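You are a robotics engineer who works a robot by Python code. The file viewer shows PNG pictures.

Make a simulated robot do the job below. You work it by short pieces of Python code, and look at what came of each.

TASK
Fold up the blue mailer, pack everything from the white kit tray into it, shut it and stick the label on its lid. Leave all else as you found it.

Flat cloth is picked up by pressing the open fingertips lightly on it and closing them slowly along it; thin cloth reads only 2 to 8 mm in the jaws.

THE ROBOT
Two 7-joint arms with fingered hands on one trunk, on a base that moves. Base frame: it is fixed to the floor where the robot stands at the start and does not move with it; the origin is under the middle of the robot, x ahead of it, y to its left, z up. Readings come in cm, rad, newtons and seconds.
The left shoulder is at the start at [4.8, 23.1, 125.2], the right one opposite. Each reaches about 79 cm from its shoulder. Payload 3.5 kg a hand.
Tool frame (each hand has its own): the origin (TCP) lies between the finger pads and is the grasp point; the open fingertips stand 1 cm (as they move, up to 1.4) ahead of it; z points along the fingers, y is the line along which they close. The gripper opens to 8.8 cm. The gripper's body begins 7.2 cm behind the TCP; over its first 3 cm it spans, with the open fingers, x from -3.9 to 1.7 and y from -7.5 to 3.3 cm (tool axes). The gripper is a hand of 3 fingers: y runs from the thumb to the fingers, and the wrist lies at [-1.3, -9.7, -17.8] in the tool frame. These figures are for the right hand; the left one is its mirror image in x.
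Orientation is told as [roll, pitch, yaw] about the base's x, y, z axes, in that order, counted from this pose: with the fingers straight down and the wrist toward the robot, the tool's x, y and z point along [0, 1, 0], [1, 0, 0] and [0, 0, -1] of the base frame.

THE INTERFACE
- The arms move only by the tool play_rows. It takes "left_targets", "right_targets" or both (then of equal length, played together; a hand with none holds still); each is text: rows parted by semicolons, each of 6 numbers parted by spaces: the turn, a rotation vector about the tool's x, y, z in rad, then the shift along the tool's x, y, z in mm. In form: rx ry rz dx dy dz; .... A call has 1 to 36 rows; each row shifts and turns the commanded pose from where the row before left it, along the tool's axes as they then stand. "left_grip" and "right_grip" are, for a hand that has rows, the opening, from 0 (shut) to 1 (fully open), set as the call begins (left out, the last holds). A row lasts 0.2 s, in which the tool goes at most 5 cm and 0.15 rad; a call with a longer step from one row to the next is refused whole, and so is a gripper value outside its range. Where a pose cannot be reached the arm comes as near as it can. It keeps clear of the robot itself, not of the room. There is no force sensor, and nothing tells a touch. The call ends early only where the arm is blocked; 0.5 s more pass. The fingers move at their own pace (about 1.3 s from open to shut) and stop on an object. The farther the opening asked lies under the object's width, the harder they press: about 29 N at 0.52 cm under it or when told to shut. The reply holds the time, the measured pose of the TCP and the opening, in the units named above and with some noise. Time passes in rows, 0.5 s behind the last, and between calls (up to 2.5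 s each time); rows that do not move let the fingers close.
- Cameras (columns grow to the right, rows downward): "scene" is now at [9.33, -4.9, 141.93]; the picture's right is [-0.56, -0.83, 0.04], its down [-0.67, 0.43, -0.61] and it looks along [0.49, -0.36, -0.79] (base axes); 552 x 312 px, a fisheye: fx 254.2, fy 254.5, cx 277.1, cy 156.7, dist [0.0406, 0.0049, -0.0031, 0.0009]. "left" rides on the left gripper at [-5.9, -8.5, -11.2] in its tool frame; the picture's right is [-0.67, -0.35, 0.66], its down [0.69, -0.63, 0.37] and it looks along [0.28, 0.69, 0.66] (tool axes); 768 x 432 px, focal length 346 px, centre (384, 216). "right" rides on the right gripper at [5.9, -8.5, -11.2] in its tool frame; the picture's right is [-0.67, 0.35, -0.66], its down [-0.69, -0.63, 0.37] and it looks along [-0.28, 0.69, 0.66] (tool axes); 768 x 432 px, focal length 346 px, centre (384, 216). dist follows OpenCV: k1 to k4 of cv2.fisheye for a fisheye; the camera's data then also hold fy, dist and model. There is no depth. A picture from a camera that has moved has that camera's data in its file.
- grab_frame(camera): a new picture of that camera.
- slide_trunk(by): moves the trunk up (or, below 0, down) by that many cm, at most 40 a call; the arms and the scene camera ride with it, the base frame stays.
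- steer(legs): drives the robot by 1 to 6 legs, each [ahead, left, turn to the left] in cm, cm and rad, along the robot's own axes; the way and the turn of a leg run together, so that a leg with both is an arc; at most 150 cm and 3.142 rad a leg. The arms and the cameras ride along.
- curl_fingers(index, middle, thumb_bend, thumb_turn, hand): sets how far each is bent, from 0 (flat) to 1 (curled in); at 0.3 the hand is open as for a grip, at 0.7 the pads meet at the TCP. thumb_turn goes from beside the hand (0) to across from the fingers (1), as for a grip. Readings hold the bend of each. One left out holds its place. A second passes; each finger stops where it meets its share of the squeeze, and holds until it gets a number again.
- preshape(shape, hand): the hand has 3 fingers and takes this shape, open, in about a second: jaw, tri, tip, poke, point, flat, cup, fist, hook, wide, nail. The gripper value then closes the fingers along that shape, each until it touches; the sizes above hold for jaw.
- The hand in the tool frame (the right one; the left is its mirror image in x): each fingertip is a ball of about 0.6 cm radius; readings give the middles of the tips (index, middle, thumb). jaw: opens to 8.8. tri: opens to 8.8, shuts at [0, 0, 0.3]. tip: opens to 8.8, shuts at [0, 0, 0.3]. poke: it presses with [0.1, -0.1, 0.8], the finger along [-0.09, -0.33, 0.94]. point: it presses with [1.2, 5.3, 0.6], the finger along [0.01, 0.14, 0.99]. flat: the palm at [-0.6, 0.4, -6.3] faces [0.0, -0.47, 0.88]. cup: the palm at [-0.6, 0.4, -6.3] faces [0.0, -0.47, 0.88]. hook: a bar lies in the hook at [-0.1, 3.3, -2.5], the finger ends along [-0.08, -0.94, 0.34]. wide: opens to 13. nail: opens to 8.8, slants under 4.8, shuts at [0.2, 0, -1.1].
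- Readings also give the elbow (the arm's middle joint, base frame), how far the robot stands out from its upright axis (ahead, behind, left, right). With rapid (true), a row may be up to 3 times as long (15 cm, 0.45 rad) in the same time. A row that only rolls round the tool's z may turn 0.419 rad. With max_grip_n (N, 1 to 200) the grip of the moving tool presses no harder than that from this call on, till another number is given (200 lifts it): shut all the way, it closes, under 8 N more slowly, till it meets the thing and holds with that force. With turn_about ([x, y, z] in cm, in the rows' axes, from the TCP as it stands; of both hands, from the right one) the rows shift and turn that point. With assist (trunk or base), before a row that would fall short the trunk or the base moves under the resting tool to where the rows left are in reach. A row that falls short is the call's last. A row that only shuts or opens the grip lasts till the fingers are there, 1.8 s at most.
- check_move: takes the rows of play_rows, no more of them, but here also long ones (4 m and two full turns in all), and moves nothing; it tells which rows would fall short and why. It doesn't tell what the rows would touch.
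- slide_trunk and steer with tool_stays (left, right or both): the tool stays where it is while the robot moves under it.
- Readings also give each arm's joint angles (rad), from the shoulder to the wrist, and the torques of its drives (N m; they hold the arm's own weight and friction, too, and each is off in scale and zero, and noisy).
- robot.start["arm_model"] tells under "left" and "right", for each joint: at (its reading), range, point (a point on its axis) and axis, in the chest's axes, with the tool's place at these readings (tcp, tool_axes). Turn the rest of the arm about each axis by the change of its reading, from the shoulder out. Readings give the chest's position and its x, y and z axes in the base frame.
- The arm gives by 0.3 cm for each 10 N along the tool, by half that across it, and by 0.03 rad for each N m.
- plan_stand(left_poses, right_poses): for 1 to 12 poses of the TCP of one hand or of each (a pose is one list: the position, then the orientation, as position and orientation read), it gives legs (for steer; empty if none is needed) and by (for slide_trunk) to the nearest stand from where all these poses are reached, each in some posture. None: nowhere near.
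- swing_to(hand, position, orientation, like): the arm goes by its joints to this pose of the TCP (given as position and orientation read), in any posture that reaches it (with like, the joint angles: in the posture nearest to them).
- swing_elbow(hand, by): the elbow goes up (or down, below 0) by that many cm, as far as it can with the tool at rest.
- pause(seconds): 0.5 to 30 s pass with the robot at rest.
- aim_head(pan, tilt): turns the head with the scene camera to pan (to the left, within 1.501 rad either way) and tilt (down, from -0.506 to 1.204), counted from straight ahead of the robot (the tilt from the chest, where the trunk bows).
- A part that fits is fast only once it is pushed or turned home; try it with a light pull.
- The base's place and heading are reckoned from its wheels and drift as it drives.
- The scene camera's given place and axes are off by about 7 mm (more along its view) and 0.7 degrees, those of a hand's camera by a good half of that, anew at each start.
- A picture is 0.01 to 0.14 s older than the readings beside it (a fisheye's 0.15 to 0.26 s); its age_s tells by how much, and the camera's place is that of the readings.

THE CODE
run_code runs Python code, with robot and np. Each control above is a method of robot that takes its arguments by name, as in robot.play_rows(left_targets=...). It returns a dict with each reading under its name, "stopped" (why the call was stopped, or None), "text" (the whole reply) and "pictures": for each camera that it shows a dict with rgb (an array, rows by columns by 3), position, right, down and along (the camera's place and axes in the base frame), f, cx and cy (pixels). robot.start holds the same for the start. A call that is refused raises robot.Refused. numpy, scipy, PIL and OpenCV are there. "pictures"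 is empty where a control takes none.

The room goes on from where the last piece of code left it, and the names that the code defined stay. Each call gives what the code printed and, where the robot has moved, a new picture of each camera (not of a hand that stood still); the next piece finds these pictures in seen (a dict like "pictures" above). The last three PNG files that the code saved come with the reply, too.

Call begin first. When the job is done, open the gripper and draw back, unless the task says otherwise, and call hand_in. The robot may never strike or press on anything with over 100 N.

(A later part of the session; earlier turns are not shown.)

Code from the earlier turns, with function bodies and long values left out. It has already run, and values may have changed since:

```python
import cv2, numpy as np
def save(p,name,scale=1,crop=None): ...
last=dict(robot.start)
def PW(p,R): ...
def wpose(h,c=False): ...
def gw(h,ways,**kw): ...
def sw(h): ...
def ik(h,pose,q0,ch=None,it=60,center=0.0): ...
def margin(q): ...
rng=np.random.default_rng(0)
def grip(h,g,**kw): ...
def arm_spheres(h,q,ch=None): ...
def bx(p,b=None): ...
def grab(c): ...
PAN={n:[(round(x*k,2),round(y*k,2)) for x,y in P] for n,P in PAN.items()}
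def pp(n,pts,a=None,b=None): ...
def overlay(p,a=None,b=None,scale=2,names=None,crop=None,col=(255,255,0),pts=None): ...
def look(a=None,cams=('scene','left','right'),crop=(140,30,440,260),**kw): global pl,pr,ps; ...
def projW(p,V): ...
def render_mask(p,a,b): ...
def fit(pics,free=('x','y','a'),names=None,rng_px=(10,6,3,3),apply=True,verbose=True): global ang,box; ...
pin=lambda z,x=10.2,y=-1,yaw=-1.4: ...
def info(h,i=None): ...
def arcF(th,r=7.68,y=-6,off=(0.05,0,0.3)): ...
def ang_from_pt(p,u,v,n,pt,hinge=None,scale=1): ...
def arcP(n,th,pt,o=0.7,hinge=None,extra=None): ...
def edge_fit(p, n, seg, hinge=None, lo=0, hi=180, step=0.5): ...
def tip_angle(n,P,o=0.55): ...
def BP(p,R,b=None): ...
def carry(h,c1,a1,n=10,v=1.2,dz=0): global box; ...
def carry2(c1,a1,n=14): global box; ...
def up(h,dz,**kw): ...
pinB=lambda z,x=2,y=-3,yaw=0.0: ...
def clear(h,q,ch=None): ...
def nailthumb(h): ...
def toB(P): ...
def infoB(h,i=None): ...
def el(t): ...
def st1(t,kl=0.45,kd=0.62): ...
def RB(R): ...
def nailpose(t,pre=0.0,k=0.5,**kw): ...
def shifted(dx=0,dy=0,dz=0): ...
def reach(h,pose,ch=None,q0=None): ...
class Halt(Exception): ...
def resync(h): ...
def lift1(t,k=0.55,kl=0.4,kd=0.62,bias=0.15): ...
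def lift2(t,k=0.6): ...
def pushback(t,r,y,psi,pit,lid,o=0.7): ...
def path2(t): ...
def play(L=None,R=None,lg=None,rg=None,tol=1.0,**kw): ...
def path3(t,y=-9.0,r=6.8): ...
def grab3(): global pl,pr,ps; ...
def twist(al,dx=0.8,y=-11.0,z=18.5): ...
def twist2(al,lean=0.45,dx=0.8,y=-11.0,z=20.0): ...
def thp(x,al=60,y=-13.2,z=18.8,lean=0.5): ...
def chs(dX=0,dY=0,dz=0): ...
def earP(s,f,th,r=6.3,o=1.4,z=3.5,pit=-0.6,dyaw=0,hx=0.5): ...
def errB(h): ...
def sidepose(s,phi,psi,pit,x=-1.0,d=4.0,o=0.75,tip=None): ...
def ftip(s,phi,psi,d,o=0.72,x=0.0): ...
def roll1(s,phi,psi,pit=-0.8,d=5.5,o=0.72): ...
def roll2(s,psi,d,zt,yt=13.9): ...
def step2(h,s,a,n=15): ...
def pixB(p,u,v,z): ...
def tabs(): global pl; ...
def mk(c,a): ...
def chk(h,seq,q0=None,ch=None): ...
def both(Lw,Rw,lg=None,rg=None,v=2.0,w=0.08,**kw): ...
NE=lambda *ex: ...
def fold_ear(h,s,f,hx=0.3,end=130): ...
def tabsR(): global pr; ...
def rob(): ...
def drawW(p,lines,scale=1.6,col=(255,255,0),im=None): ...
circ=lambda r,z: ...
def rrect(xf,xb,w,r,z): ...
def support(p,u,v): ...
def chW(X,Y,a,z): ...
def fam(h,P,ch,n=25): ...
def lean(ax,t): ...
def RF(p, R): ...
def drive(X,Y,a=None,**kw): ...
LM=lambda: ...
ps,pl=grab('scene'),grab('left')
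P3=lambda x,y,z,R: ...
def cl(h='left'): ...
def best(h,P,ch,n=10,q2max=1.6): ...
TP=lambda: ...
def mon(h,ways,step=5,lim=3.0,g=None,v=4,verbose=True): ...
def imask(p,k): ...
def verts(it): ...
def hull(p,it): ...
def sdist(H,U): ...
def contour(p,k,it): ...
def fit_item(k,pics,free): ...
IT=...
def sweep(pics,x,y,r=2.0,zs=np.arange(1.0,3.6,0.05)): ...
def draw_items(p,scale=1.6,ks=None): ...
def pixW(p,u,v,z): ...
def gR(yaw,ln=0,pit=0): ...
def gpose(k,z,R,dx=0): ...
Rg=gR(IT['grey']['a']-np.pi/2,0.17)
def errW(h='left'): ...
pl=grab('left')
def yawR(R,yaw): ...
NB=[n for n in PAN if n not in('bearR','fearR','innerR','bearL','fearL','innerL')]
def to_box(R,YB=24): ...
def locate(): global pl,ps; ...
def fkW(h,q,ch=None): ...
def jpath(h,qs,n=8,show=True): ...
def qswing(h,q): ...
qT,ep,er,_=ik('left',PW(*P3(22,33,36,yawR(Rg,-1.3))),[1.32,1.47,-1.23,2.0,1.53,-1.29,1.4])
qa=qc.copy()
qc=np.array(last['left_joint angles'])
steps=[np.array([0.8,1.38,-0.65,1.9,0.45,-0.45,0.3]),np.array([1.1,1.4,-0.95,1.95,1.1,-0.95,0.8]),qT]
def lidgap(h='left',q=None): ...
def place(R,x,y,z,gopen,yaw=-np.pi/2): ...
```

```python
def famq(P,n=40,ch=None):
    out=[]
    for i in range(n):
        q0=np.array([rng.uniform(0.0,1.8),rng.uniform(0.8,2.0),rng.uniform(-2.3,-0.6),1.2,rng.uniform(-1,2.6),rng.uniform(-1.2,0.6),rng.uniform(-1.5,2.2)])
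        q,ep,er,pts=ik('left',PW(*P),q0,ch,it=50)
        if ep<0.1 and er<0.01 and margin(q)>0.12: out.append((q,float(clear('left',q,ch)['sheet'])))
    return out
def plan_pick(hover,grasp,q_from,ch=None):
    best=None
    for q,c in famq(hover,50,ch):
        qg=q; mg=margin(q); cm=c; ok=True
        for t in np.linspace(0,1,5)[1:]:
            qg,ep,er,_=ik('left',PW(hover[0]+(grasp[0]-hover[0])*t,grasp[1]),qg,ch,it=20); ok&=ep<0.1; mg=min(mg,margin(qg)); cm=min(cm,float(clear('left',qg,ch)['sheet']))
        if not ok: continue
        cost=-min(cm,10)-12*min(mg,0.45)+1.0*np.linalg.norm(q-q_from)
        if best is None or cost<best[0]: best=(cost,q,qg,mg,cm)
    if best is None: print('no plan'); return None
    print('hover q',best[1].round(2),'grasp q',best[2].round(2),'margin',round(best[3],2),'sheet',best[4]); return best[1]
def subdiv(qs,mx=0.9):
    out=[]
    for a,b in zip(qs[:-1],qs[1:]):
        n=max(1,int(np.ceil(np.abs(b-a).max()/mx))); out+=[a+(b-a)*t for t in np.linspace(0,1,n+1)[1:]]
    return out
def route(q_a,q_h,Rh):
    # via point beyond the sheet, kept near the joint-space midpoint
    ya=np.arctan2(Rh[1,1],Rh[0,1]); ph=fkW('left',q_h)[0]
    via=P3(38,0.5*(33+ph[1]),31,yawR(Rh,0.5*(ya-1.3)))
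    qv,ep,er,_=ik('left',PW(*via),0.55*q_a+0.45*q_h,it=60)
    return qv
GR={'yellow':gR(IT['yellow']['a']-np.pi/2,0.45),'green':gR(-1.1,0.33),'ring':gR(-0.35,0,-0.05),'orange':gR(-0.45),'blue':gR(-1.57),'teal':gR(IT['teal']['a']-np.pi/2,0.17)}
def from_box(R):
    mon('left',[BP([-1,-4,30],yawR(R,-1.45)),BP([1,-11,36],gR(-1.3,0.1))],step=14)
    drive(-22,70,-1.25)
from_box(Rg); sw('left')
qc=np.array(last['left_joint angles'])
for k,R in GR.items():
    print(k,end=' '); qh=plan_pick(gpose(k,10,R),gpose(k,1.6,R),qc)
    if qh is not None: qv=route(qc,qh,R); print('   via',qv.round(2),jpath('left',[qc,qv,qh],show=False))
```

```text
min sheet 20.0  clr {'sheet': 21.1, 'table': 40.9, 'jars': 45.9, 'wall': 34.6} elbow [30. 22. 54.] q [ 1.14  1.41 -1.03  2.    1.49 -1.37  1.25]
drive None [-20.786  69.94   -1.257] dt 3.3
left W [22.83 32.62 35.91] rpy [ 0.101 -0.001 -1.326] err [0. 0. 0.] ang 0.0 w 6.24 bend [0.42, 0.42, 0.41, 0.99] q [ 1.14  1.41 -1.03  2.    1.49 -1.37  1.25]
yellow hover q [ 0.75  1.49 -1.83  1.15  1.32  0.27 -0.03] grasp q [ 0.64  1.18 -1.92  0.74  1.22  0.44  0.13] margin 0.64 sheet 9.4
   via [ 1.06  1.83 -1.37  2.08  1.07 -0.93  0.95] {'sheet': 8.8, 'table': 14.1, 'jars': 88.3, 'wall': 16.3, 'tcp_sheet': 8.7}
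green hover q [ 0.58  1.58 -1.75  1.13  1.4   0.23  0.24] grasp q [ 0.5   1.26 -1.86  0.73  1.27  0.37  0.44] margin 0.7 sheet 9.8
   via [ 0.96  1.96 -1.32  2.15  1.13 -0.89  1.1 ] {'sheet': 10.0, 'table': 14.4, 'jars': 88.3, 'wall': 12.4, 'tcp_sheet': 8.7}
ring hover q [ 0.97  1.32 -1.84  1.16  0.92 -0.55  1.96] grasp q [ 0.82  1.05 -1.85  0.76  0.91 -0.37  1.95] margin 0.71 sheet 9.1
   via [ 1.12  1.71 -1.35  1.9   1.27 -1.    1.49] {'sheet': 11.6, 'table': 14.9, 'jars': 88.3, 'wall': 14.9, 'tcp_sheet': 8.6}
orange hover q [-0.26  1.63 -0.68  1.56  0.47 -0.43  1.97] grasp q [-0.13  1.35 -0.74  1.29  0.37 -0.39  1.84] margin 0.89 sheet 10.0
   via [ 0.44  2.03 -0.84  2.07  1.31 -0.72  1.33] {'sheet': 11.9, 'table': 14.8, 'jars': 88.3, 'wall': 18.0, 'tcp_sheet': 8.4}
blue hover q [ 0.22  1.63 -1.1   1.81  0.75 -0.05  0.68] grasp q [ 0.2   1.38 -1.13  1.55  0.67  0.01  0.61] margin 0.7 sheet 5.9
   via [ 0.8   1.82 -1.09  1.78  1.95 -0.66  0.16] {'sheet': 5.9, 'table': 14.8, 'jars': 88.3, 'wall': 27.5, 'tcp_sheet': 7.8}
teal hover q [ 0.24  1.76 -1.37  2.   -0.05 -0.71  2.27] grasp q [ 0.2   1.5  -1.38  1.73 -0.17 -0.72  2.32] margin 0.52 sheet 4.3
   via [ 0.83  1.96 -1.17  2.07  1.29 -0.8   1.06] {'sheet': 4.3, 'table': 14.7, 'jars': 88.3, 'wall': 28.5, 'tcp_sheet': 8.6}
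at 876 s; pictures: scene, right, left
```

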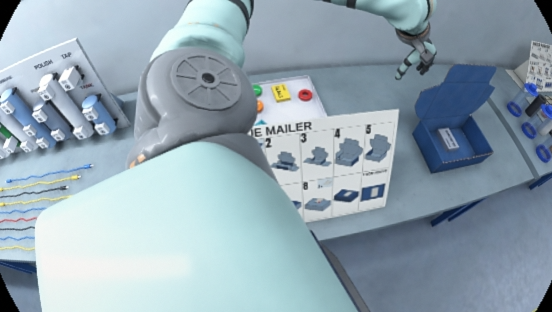

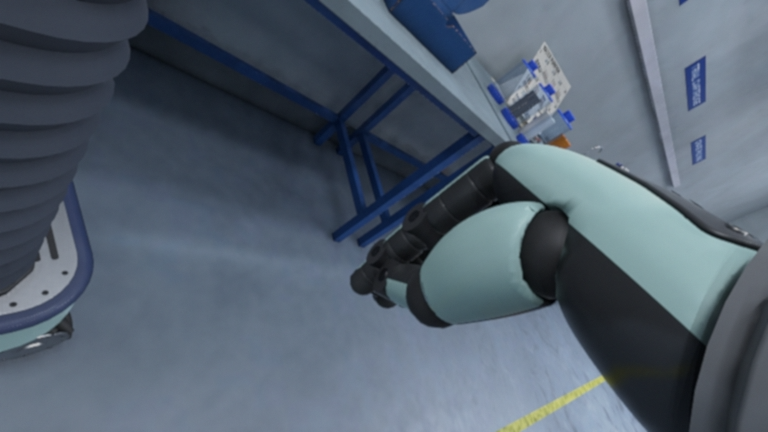

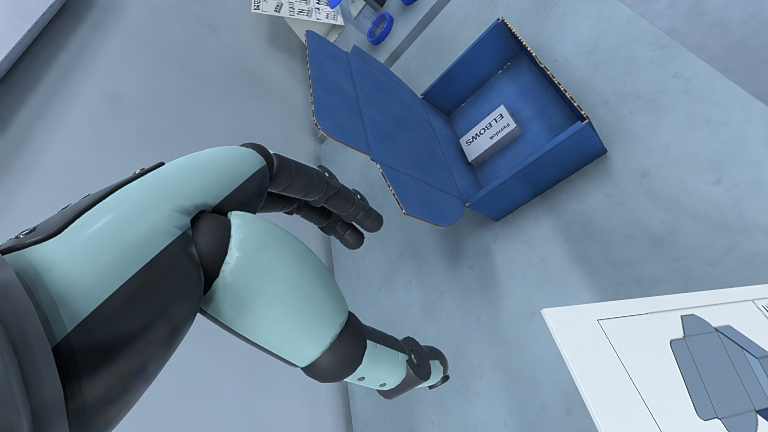

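```python
def go_hover(k,g):
    global RT,pl
    R=GR[k]; qc=np.array(last['left_joint angles']); grip('left',g)
    qh=plan_pick(gpose(k,10,R),gpose(k,1.6,R),qc); qv=route(qc,qh,R); m=jpath('left',[qc,qv,qh],show=False); print(m)
    assert m['sheet']>3.5 and m['tcp_sheet']>6
    RT=[qc]+subdiv([qc,qv,qh])
    for q in RT[1:]: qswing('left',q)
    mon('left',[gpose(k,9,R)],step=8,v=2)
    pl=grab('left'); old=dict(IT[k]); 
    fit_item(k,[pl],('x','y') if 'r' in IT[k] else ('x','y','a')); print('shift',round(IT[k]['x']-old['x'],2),round(IT[k]['y']-old['y'],2))
    save(draw_items(pl,1.6,[k]),'b.png')
def pick(k,z=1.6,n=14):
    R=GR[k]
    mon('left',[gpose(k,4,R)],step=3,v=2.5)
    for zz in (2.9,2.2,z):
        gw('left',[gpose(k,zz,R)],v=0.7); e=errW(); print(zz,e.round(2),end='; ')
        if e[2]>0.4: raise Halt('touch')
    A=draw_items(grab('left'),1,[k])
    grip('left',0.0,max_grip_n=n); print('w',last['left_gripper_width'],errW().round(2),'z',wpose('left')[0][2].round(2))
    up('left',1.5,v=0.7); mon('left',[gpose(k,10,R)],step=9,v=3); print('w',last['left_gripper_width'])
    save(np.vstack([A,grab('left')['rgb']]),'c.png')
go_hover('yellow',0.8)
```

```text
hover q [ 0.83  1.48 -1.95  1.15  1.4   0.3  -0.07] grasp q [ 0.68  1.17 -2.01  0.74  1.3   0.46  0.1 ] margin 0.55 sheet 9.6
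{'sheet': 8.6, 'table': 14.1, 'jars': 88.4, 'wall': 16.3, 'tcp_sheet': 8.8}
  min sheet 15.7  clr {'sheet': 15.7, 'table': 13.3, 'jars': 109.1, 'wall': 16.1} elbow [32. 75. 48.] q [ 0.76  1.47 -1.86  1.12  1.33  0.29 -0.03]
yellow {'x': 55.29, 'y': 56.81, 'L': 7.71, 'W': 5.26, 'a': 0.1, 'z0': 0.87, 'z1': 2.24} n 400 med 0.39
shift -0.09 0.02
at 883 s; pictures: scene, left, b.png
```

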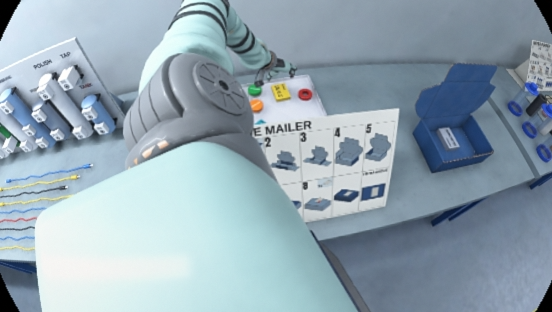

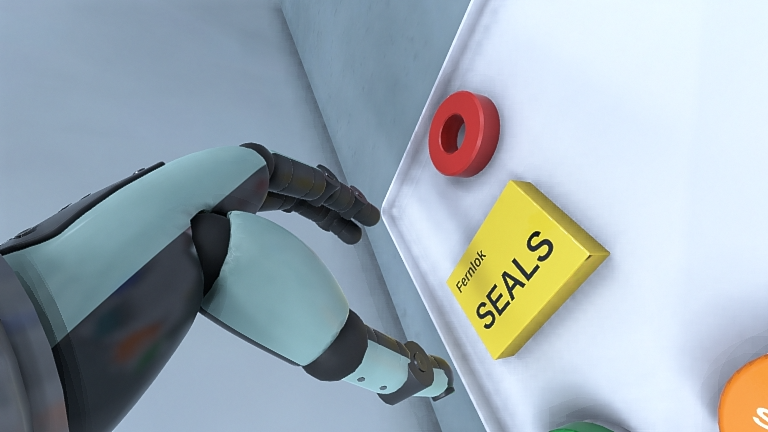

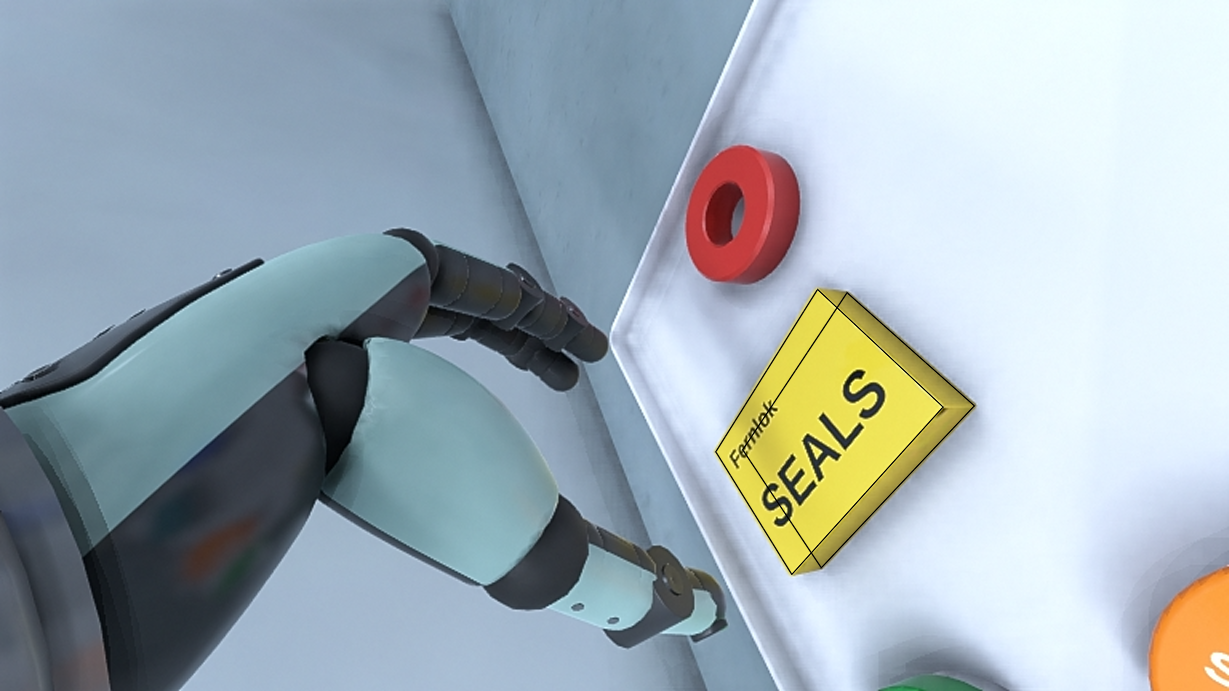

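```python
pick('yellow',z=1.7)
def go_back(k,YB=24):
    R=GR[k]; qc=np.array(last['left_joint angles']); print('back from',qc.round(2),'hover was',RT[-1].round(2))
    path=subdiv([qc]+RT[-2::-1]); m=jpath('left',[qc]+path,show=False); assert m['sheet']>3.5 and m['tcp_sheet']>6,m
    for q in path: qswing('left',q)
    print('w',last['left_gripper_width'])
    drive(-22.5,YB,-1.25)
    mon('left',[BP([-1,-4,30],yawR(R,-1.45)),BP([0,2,17],yawR(R,-np.pi/2))],step=12)
    locate()
assert 4.3<last['left_gripper_width']<5.6
go_back('yellow')
```

```text
min sheet 11.7  clr {'sheet': 11.7, 'table': 8.0, 'jars': 109.1, 'wall': 16.1} elbow [32. 73. 43.] q [ 0.68  1.32 -1.87  0.94  1.3   0.36  0.01]
2.9 [ 0.11 -0.13  0.06]; 2.2 [ 0.27 -0.12  0.05]; 1.7 [ 0.15 -0.13  0.02]; w 5.09 [ 0.18 -0.14 -0.02] z 1.68
  min sheet 15.7  clr {'sheet': 15.7, 'table': 14.2, 'jars': 108.7, 'wall': 16.3} elbow [32. 76. 49.] q [ 0.74  1.53 -1.78  1.19  1.32  0.23 -0.04]
w 4.8
back from [ 0.74  1.53 -1.78  1.19  1.32  0.23 -0.04] hover was [ 0.83  1.48 -1.95  1.15  1.4   0.3  -0.07]
w 4.82
drive None [-22.409  25.335  -1.242] dt 3.5
  min sheet 13.1  clr {'sheet': 13.1, 'table': 21.2, 'jars': 53.1, 'wall': 34.1} elbow [31. 29. 46.] q [ 0.64  1.4  -1.24  2.29  0.57 -1.32  1.38]
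fit [21.44 -1.33] 0.0464 {} n 65 med 1.2
at 901 s; pictures: scene, right, left, c.png, b.png
```

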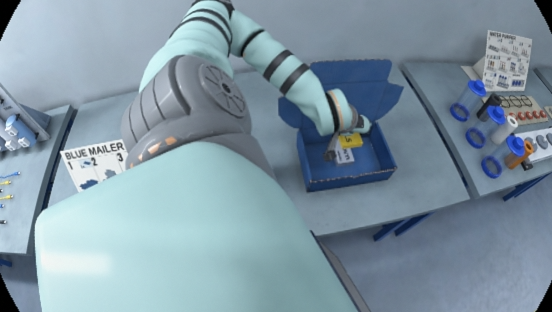

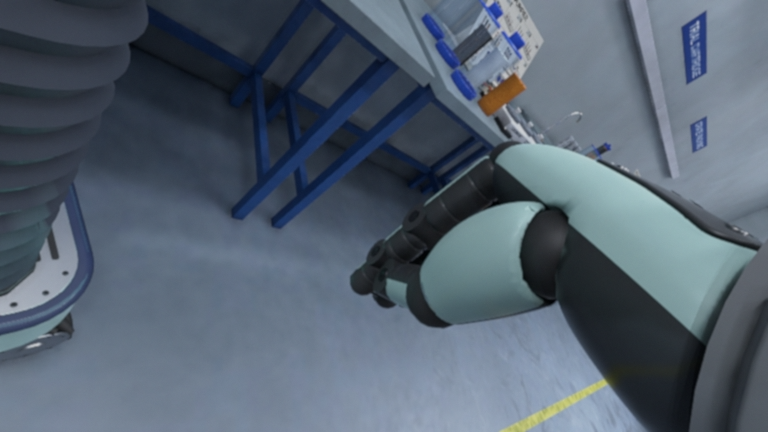

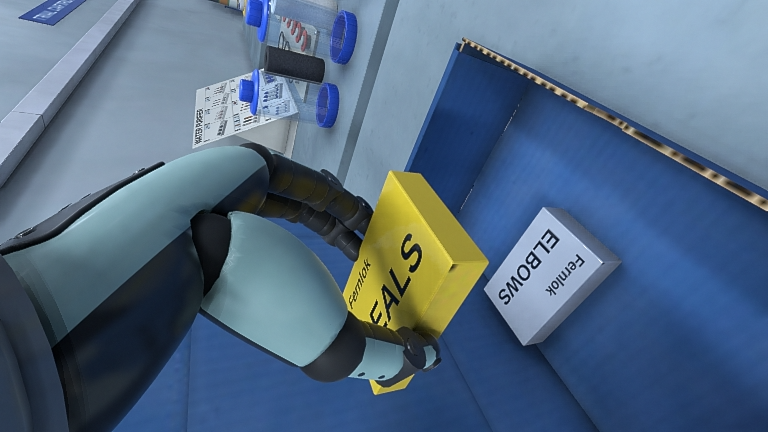

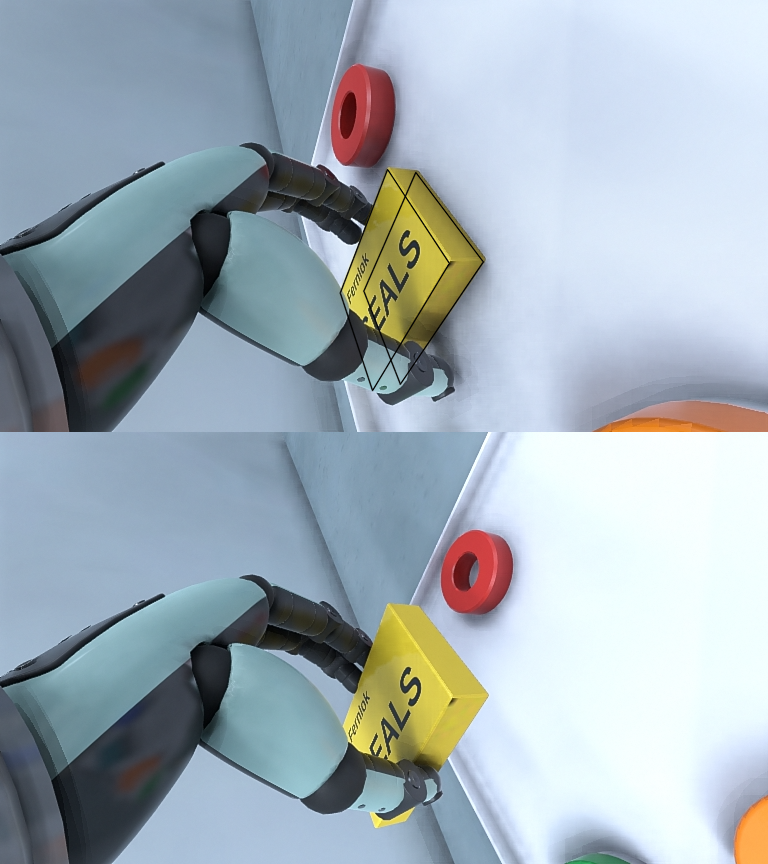

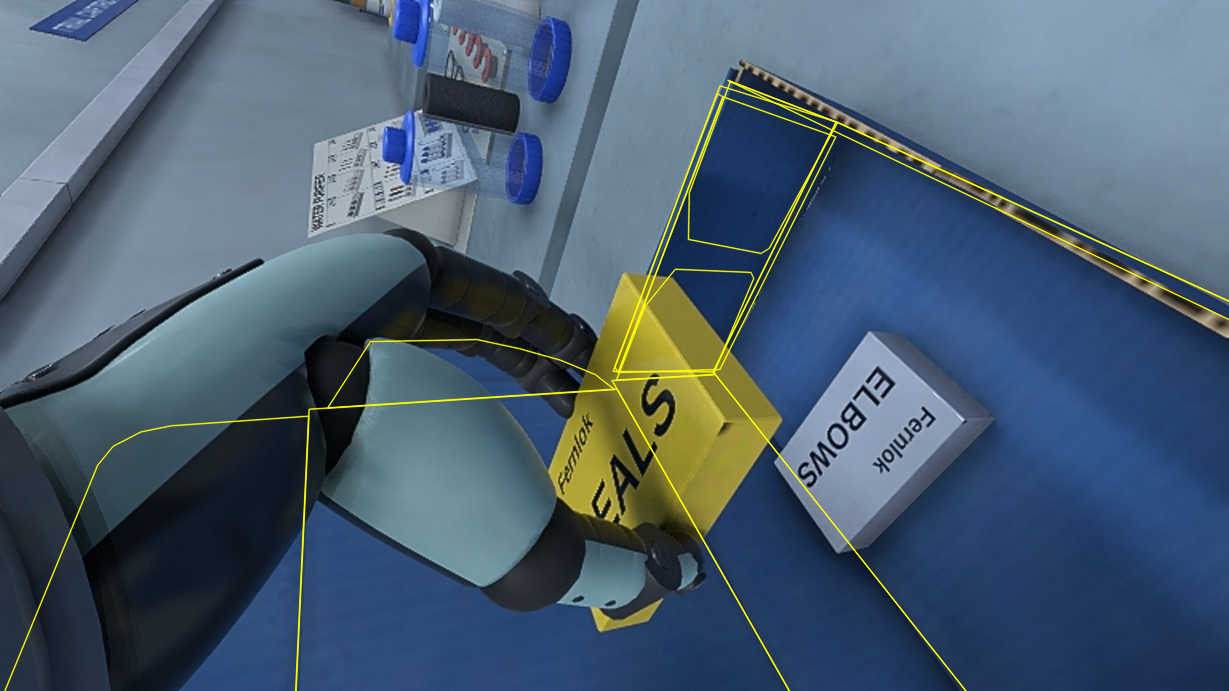

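```python
box=mk((20.7,-1.95),-0.011); B0=dict(box)
def locate(ks=()):
    global ps,pl
    ps,pl=grab('scene'),grab('left')
    a_,b_=fit([ps],free=('x','y','a'),names=NB,apply=False)
    save(overlay(pl,scale=1.6),'b.png')
locate()
Cn=np.array([toB(pixW(pl,u/1.6-.19,v/1.6-.19,2.4)[None])[0] for u,v in ((870,331),(967,421),(838,552),(776,460))]); print(Cn.round(2),Cn.mean(0).round(2))
```

```text
fit [21.42 -1.51] -0.0139 {} n 275 med 0.3
[[-0.75 -2.7   2.4 ]
 [-0.75  2.81  2.4 ]
 [ 8.19  2.7   2.4 ]
 [ 8.04 -2.73  2.4 ]] [3.69 0.02 2.4 ]
at 901 s; pictures: b.png
```

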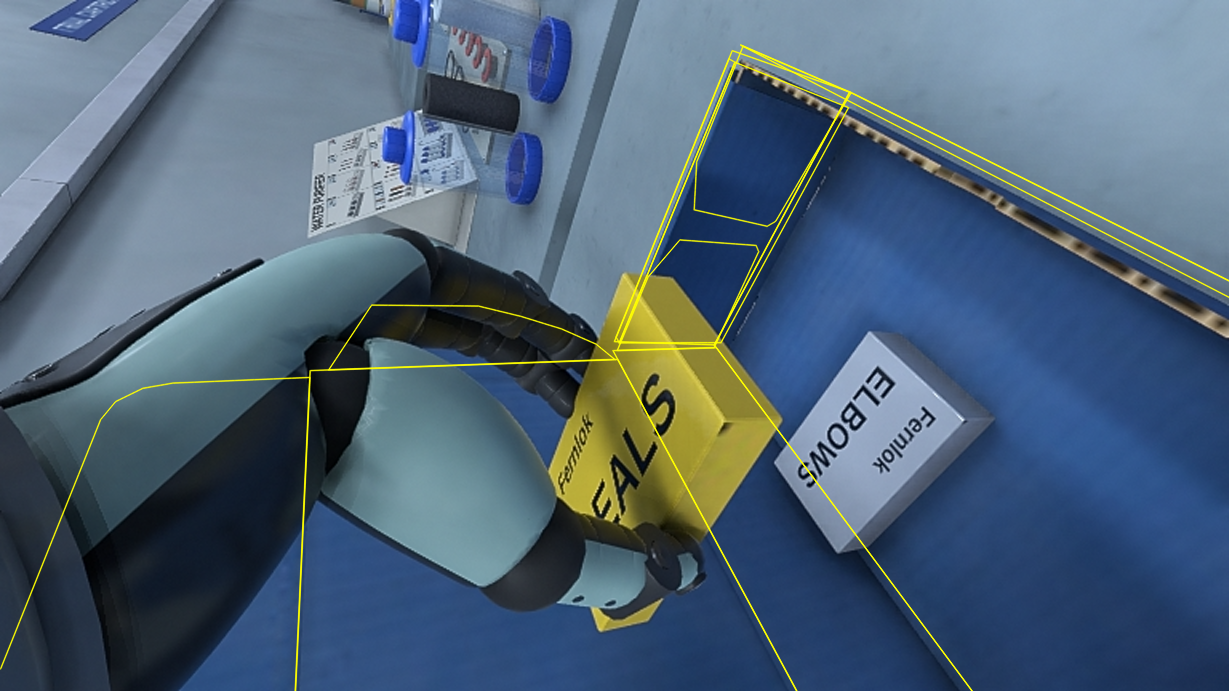

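```python
_imask=imask
def imask(p,k):
    if k!='grey': return _imask(p,k)
    h=cv2.cvtColor(p['rgb'],cv2.COLOR_RGB2HSV).astype(int); return ((h[...,1]<105)&(h[...,2]>70)&(h[...,0]>100)).astype(np.uint8)
def locate():
    global ps,pl,box
    ps,pl=grab('scene'),grab('left')
    a_,b_=fit([ps],free=('x','y','a'),names=NB,apply=False)
    c=bx([3.2,0,0]); IT['grey'].update(x=c[0],y=c[1],a=box['a'],z0=0.35,z1=2.4)
    fit_item('grey',[pl],('x','y')); d=np.array([IT['grey']['x']-c[0],IT['grey']['y']-c[1]]); print('shift',d.round(2))
    if np.linalg.norm(d)<1.5: box=mk(box['c']+d,box['a'])
    print(box); im=overlay(pl,scale=1.6); V=verts(IT['grey']); save(drawW(pl,[np.vstack([V[4:],V[4:5]]),np.vstack([V[:4],V[:1]])],im=im,col=(255,0,0)),'b.png')
locate()
```

```text
fit [21.42 -1.51] -0.0137 {} n 275 med 0.3
grey {'x': 24.46, 'y': -1.99, 'L': np.float64(8.87), 'W': np.float64(5.41), 'a': -0.01, 'z0': 0.35, 'z1': 2.4} n 321 med 0.64
shift [ 0.56 -0.  ]
{'c': array([21.257, -1.951]), 'a': -0.011}
at 901 s; pictures: b.png
```

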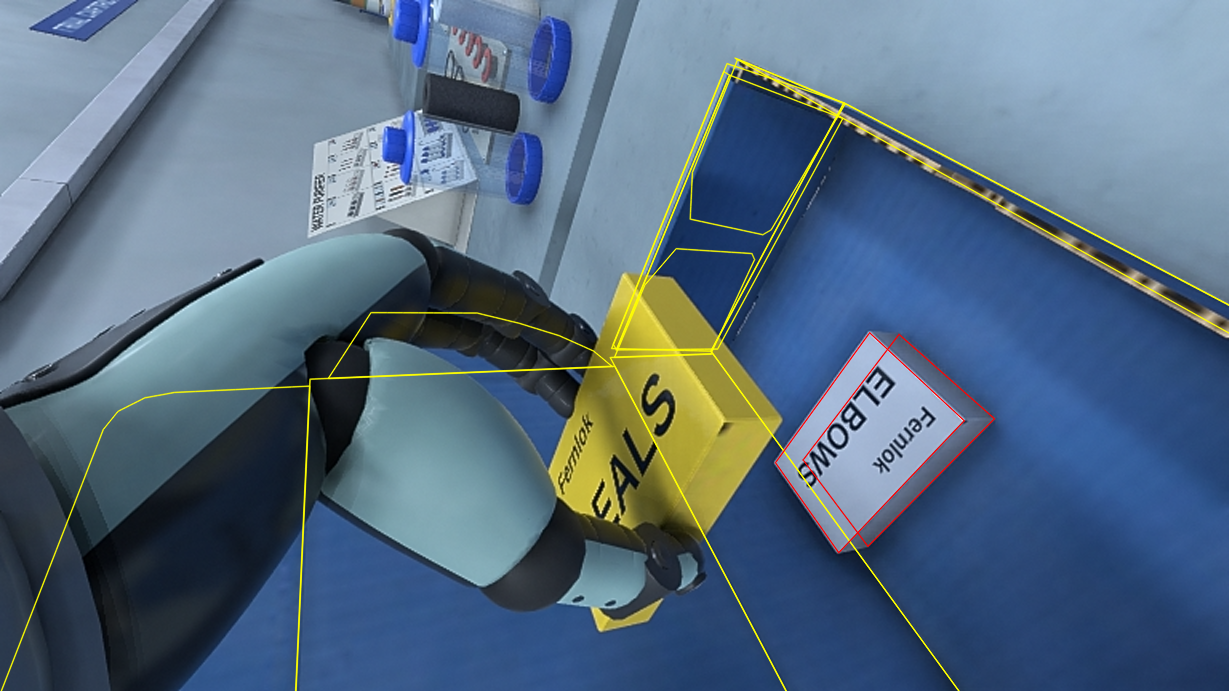

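```python
place(GR['yellow'],3.8,7.35,1.45,0.68)
```

```text
min sheet 8.2  clr {'sheet': 8.2, 'table': 15.3, 'jars': 58.4, 'wall': 34.2} elbow [31. 34. 47.] q [ 0.46  1.48 -1.3   2.16  0.2  -1.04  1.46]
lid gap 6.3
lid gap 6.4 [0.07 0.3  0.16]
1.6 [0.01 0.22 0.15]; 0.8 [0.18 0.1  0.08]; 0.3 [0.18 0.1  0.14]; 0.0 [0.23 0.14 0.12]; open 6.03
  min sheet 9.6  clr {'sheet': 12.2, 'table': 21.2, 'jars': 54.1, 'wall': 34.2} elbow [31. 31. 46.] q [ 0.56  1.41 -1.17  2.31  0.56 -1.33  1.37]
at 911 s; pictures: scene, left, c.png
```

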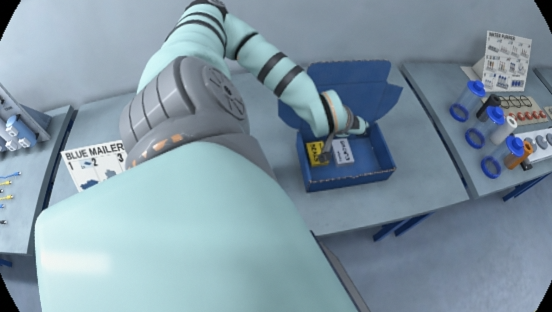

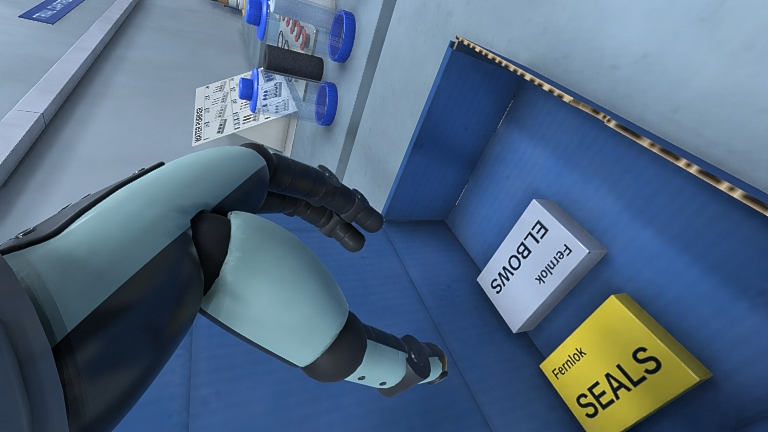

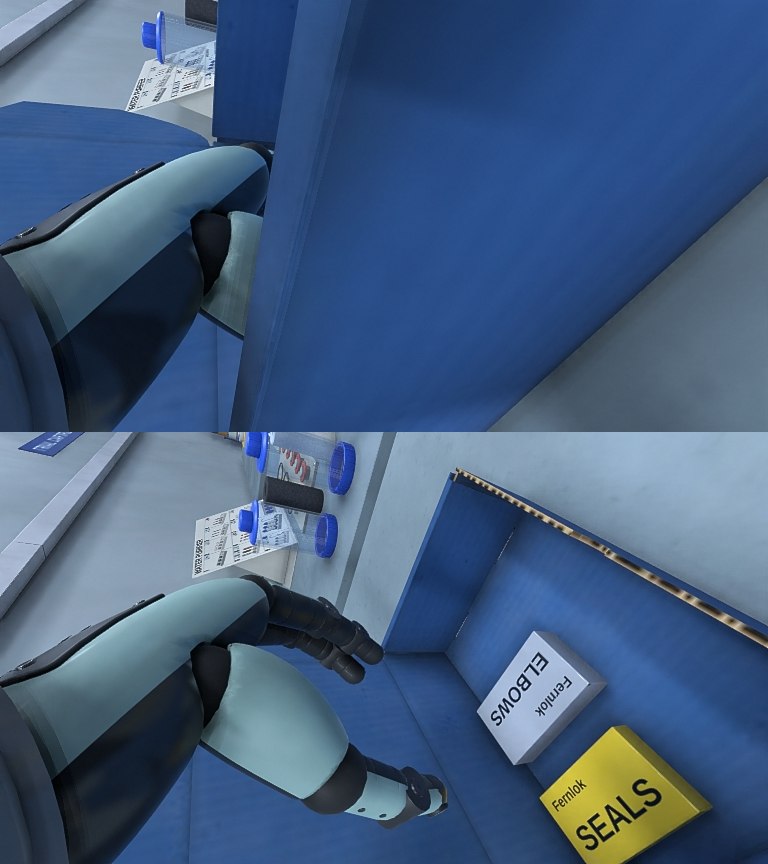

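```python
def from_box(R):
    mon('left',[BP([-1,-4,30],yawR(R,-1.45)),BP([1,-11,36],gR(-1.3,0.1))],step=14)
    drive(-22.6,70,-1.25)
from_box(GR['yellow']); go_hover('orange',0.76)
```

```text
min sheet 17.4  clr {'sheet': 18.4, 'table': 41.1, 'jars': 45.9, 'wall': 34.4} elbow [30. 22. 51.] q [ 1.08  1.33 -0.87  1.93  1.54 -1.51  1.23]
drive None [-22.93   70.514  -1.254] dt 3.2
hover q [-0.03  1.71 -0.95  1.55  0.44 -0.37  2.06] grasp q [ 0.01  1.43 -0.96  1.29  0.32 -0.35  2.  ] margin 0.85 sheet 10.0
{'sheet': 12.1, 'table': 14.8, 'jars': 87.5, 'wall': 18.0, 'tcp_sheet': 8.0}
  min sheet 13.7  clr {'sheet': 13.7, 'table': 13.8, 'jars': 118.9, 'wall': 17.7} elbow [30. 85. 50.] q [-0.03  1.68 -0.95  1.52  0.44 -0.37  2.03]
orange {'x': 49.72, 'y': 66.52, 'r': 2.62, 'z0': 1.51, 'z1': 2.7} n 274 med 0.59
shift 0.25 -0.35
at 923 s; pictures: scene, right, left, b.png
```

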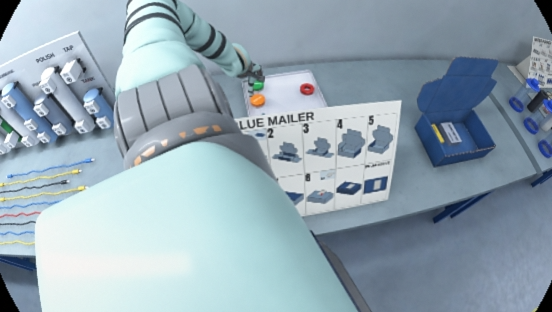

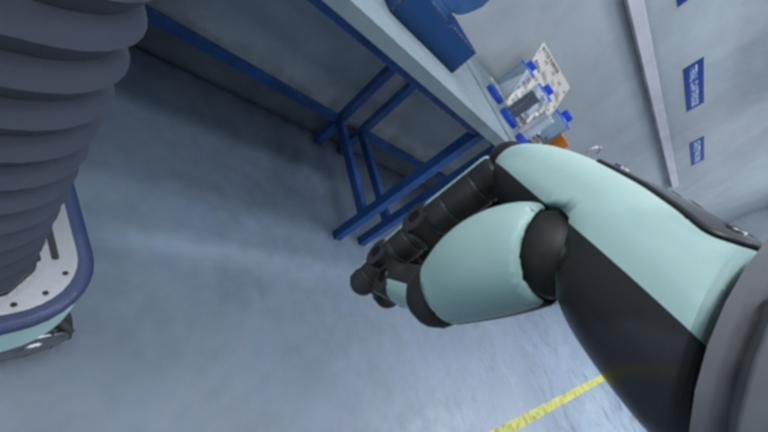

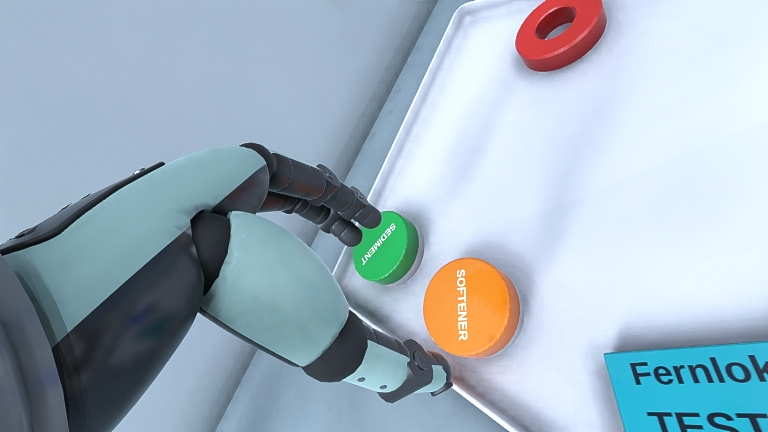

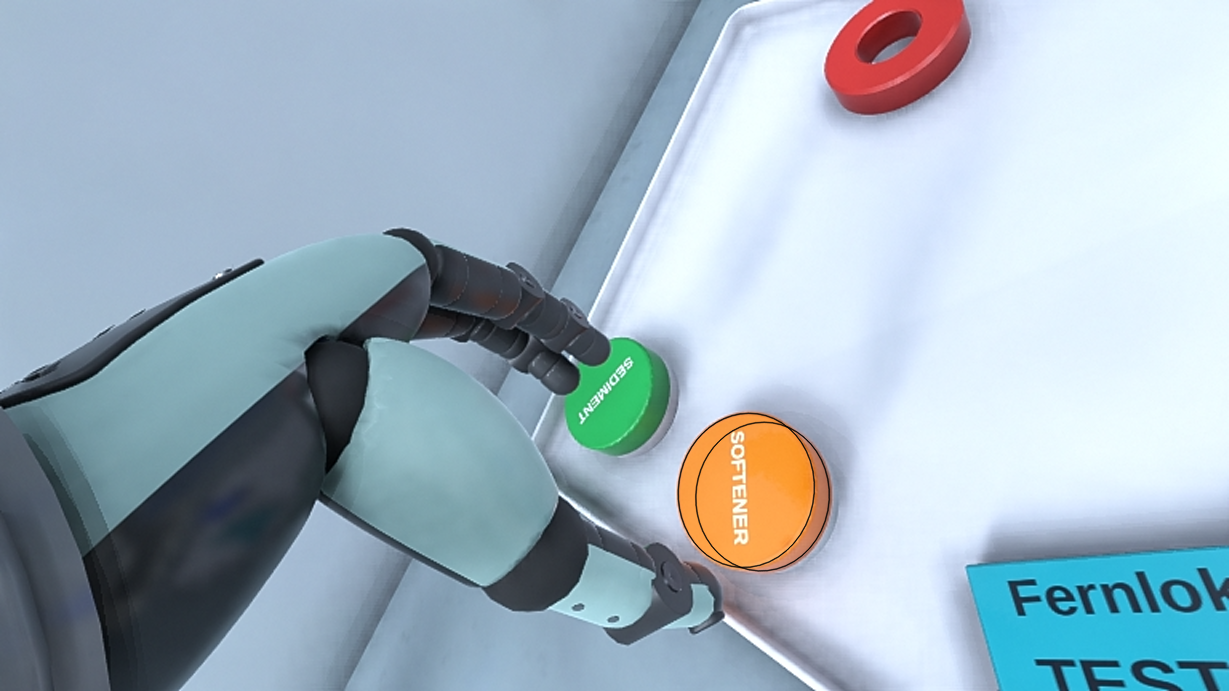

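```python
pick('orange',z=1.9)
assert 4.3<last['left_gripper_width']<5.6
go_back('orange')
```

```text
min sheet 11.5  clr {'sheet': 11.5, 'table': 8.8, 'jars': 118.7, 'wall': 17.6} elbow [30. 84. 45.] q [ 0.01  1.51 -0.96  1.36  0.41 -0.36  1.97]
2.9 [ 0.2   0.05 -0.01]; 2.2 [ 0.06 -0.08  0.02]; 1.9 [ 0.09 -0.06 -0.12]; w 4.86 [ 0.08 -0.06 -0.09] z 1.81
  min sheet 14.2  clr {'sheet': 14.2, 'table': 14.9, 'jars': 118.7, 'wall': 17.5} elbow [30. 84. 51.] q [-0.04  1.7  -0.92  1.54  0.5  -0.37  1.99]
w 4.71
back from [-0.04  1.7  -0.92  1.54  0.5  -0.37  1.99] hover was [-0.03  1.71 -0.95  1.55  0.44 -0.37  2.06]
w 4.58
drive None [-22.445  23.475  -1.241] dt 3.0
  min sheet 14.3  clr {'sheet': 14.3, 'table': 21.9, 'jars': 52.7, 'wall': 33.7} elbow [31. 34. 48.] q [ 0.35  1.57 -0.87  2.19  0.91 -0.66  0.97]
fit [21.31 -1.83] -0.0117 {} n 281 med 0.3
grey {'x': 24.23, 'y': -2.66, 'L': np.float64(8.87), 'W': np.float64(5.41), 'a': -0.01, 'z0': 0.35, 'z1': 2.4} n 379 med 0.97
shift [-0.22 -0.68]
{'c': array([21.035, -2.627]), 'a': -0.011}
at 942 s; pictures: scene, right, left, c.png, b.png
```

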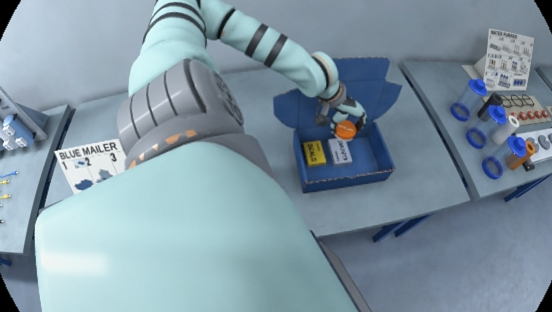

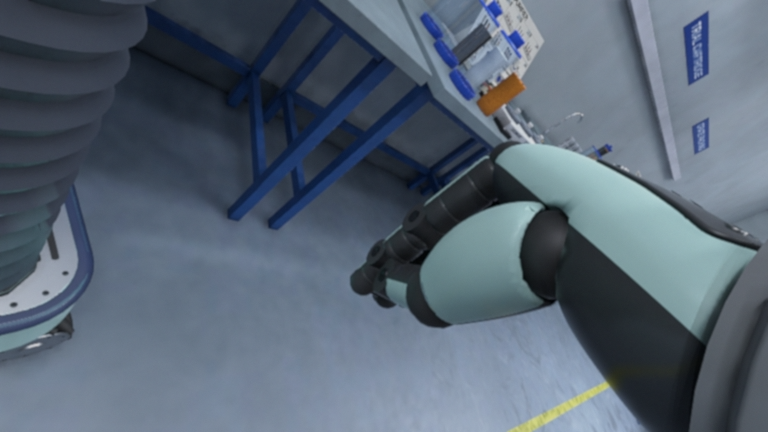

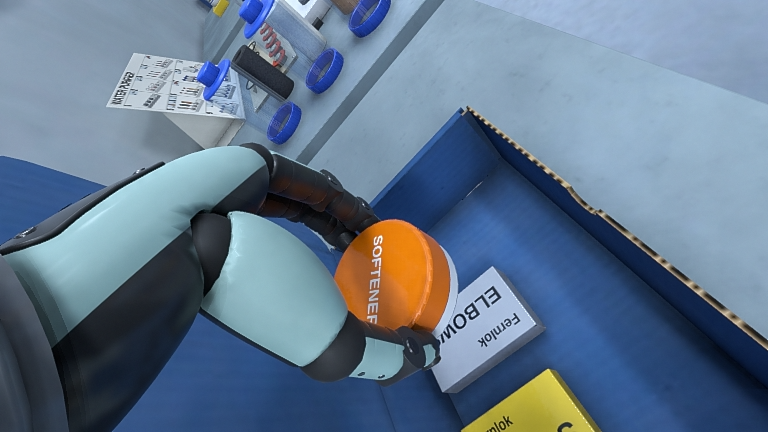

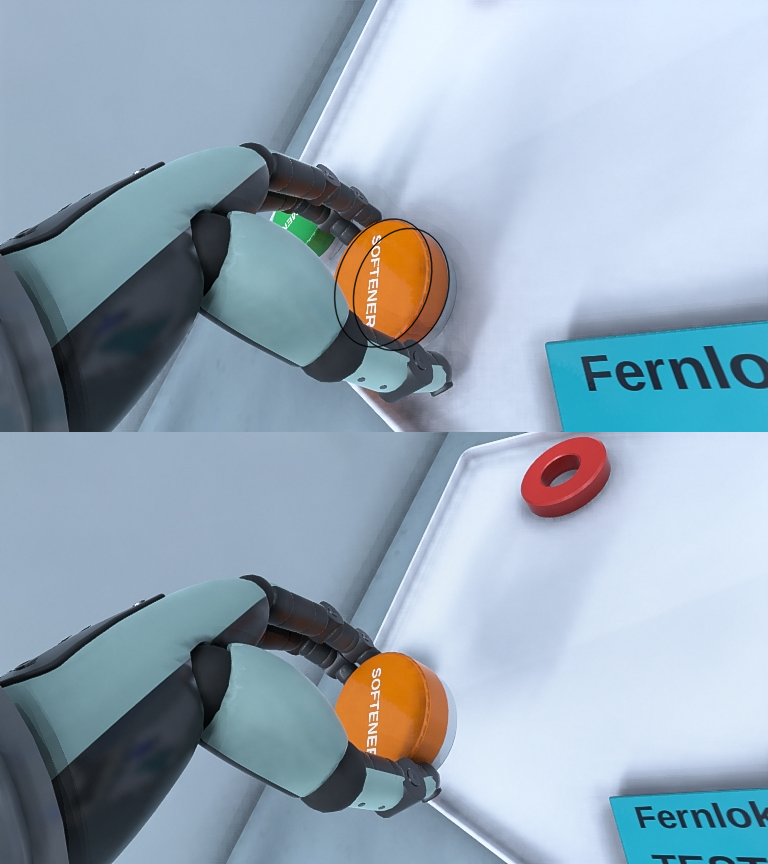

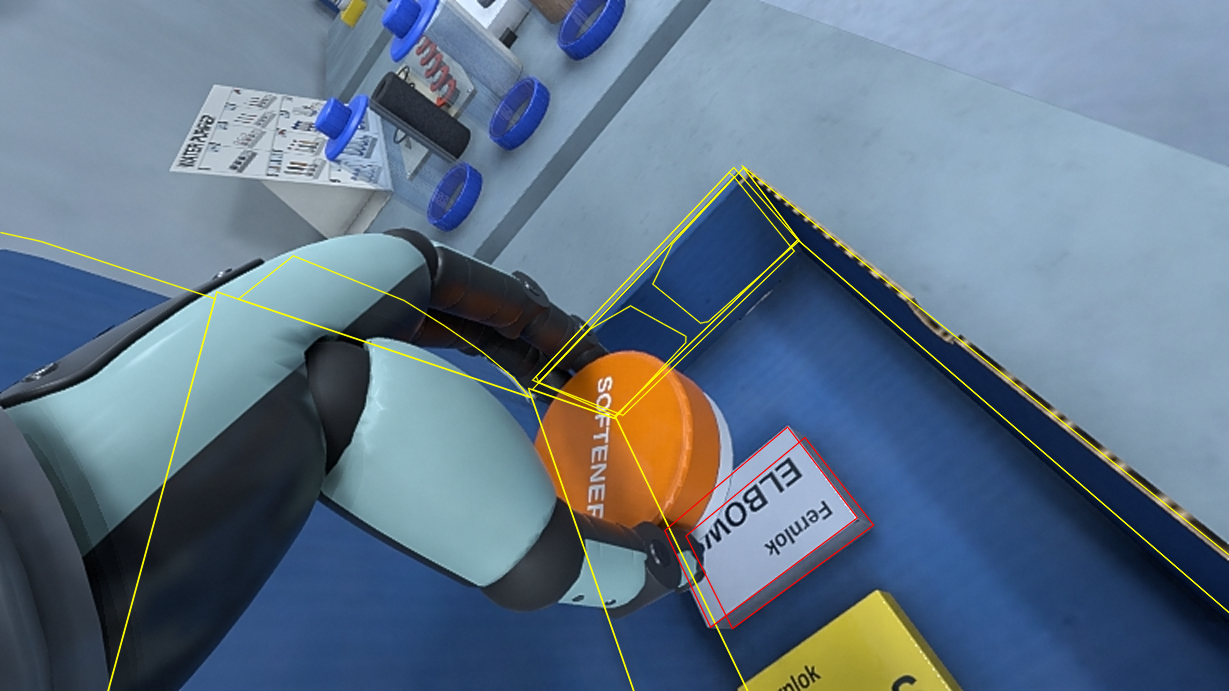

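```python
import inspect
print(last['left_gripper_width'])
place(GR['orange'],-4.2,0,1.55,0.70)
```

```text
4.56
  min sheet 9.0  clr {'sheet': 9.0, 'table': 15.9, 'jars': 50.0, 'wall': 34.8} elbow [30. 31. 40.] q [ 0.34  1.29 -0.9   2.08  0.75 -0.82  1.04]
lid gap 6.3
lid gap 5.4 [0.13 0.19 0.  ]
1.6 [0.21 0.18 0.06]; 0.8 [0.01 0.01 0.02]; 0.3 [ 0.16  0.03 -0.01]; 0.0 [ 0.14 -0.11  0.19]; open 6.22
  min sheet 10.8  clr {'sheet': 13.7, 'table': 21.8, 'jars': 53.2, 'wall': 33.9} elbow [31. 34. 48.] q [ 0.32  1.57 -0.84  2.22  0.87 -0.69  1.02]
at 952 s; pictures: scene, left, c.png
```

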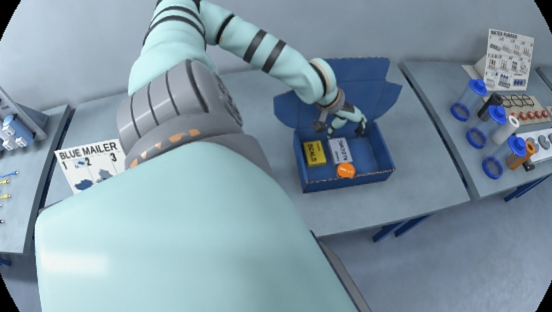

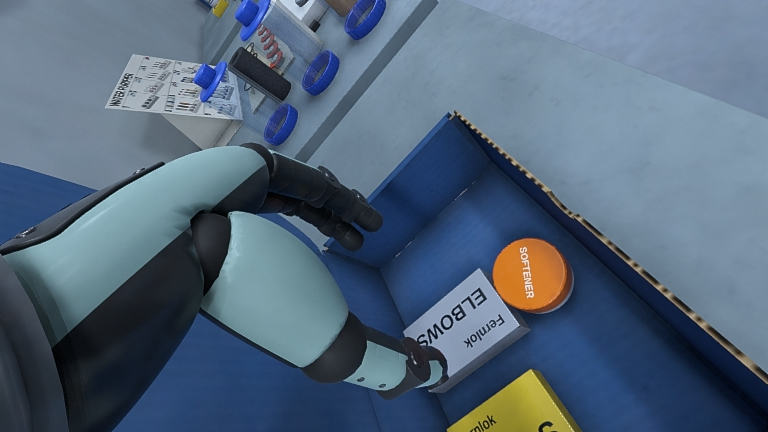

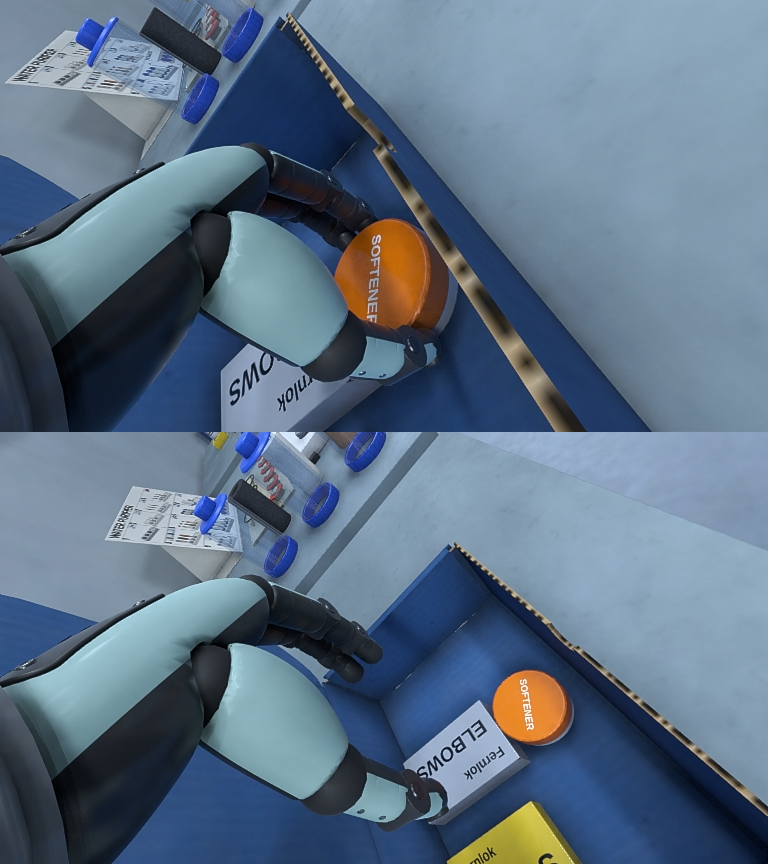

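```python
from_box(GR['orange'])
go_hover('green',0.72)
print(IT['green'])
```

```text
min sheet 17.5  clr {'sheet': 18.7, 'table': 41.0, 'jars': 45.6, 'wall': 34.1} elbow [31. 22. 51.] q [ 1.05  1.36 -0.84  1.99  1.55 -1.53  1.25]
drive None [-22.734  71.467  -1.25 ] dt 3.6
hover q [ 0.75  1.56 -1.94  1.07  1.18  0.25  0.52] grasp q [ 0.59  1.24 -1.99  0.67  1.16  0.4   0.63] margin 0.58 sheet 8.2
{'sheet': 9.9, 'table': 14.4, 'jars': 89.5, 'wall': 12.4, 'tcp_sheet': 8.0}
  min sheet 15.2  clr {'sheet': 15.2, 'table': 13.6, 'jars': 118.0, 'wall': 12.4} elbow [31. 78. 48.] q [ 0.69  1.5  -1.91  1.    1.18  0.28  0.52]
green {'x': 57.84, 'y': 65.55, 'r': 2.6, 'z0': 1.52, 'z1': 2.81} n 281 med 0.45
shift 0.13 -0.74
{'x': 57.83579573011115, 'y': 65.54875642980328, 'r': 2.604258238239432, 'z0': 1.5218823428756731, 'z1': 2.809173389611044}
at 964 s; pictures: scene, right, left, b.png
```

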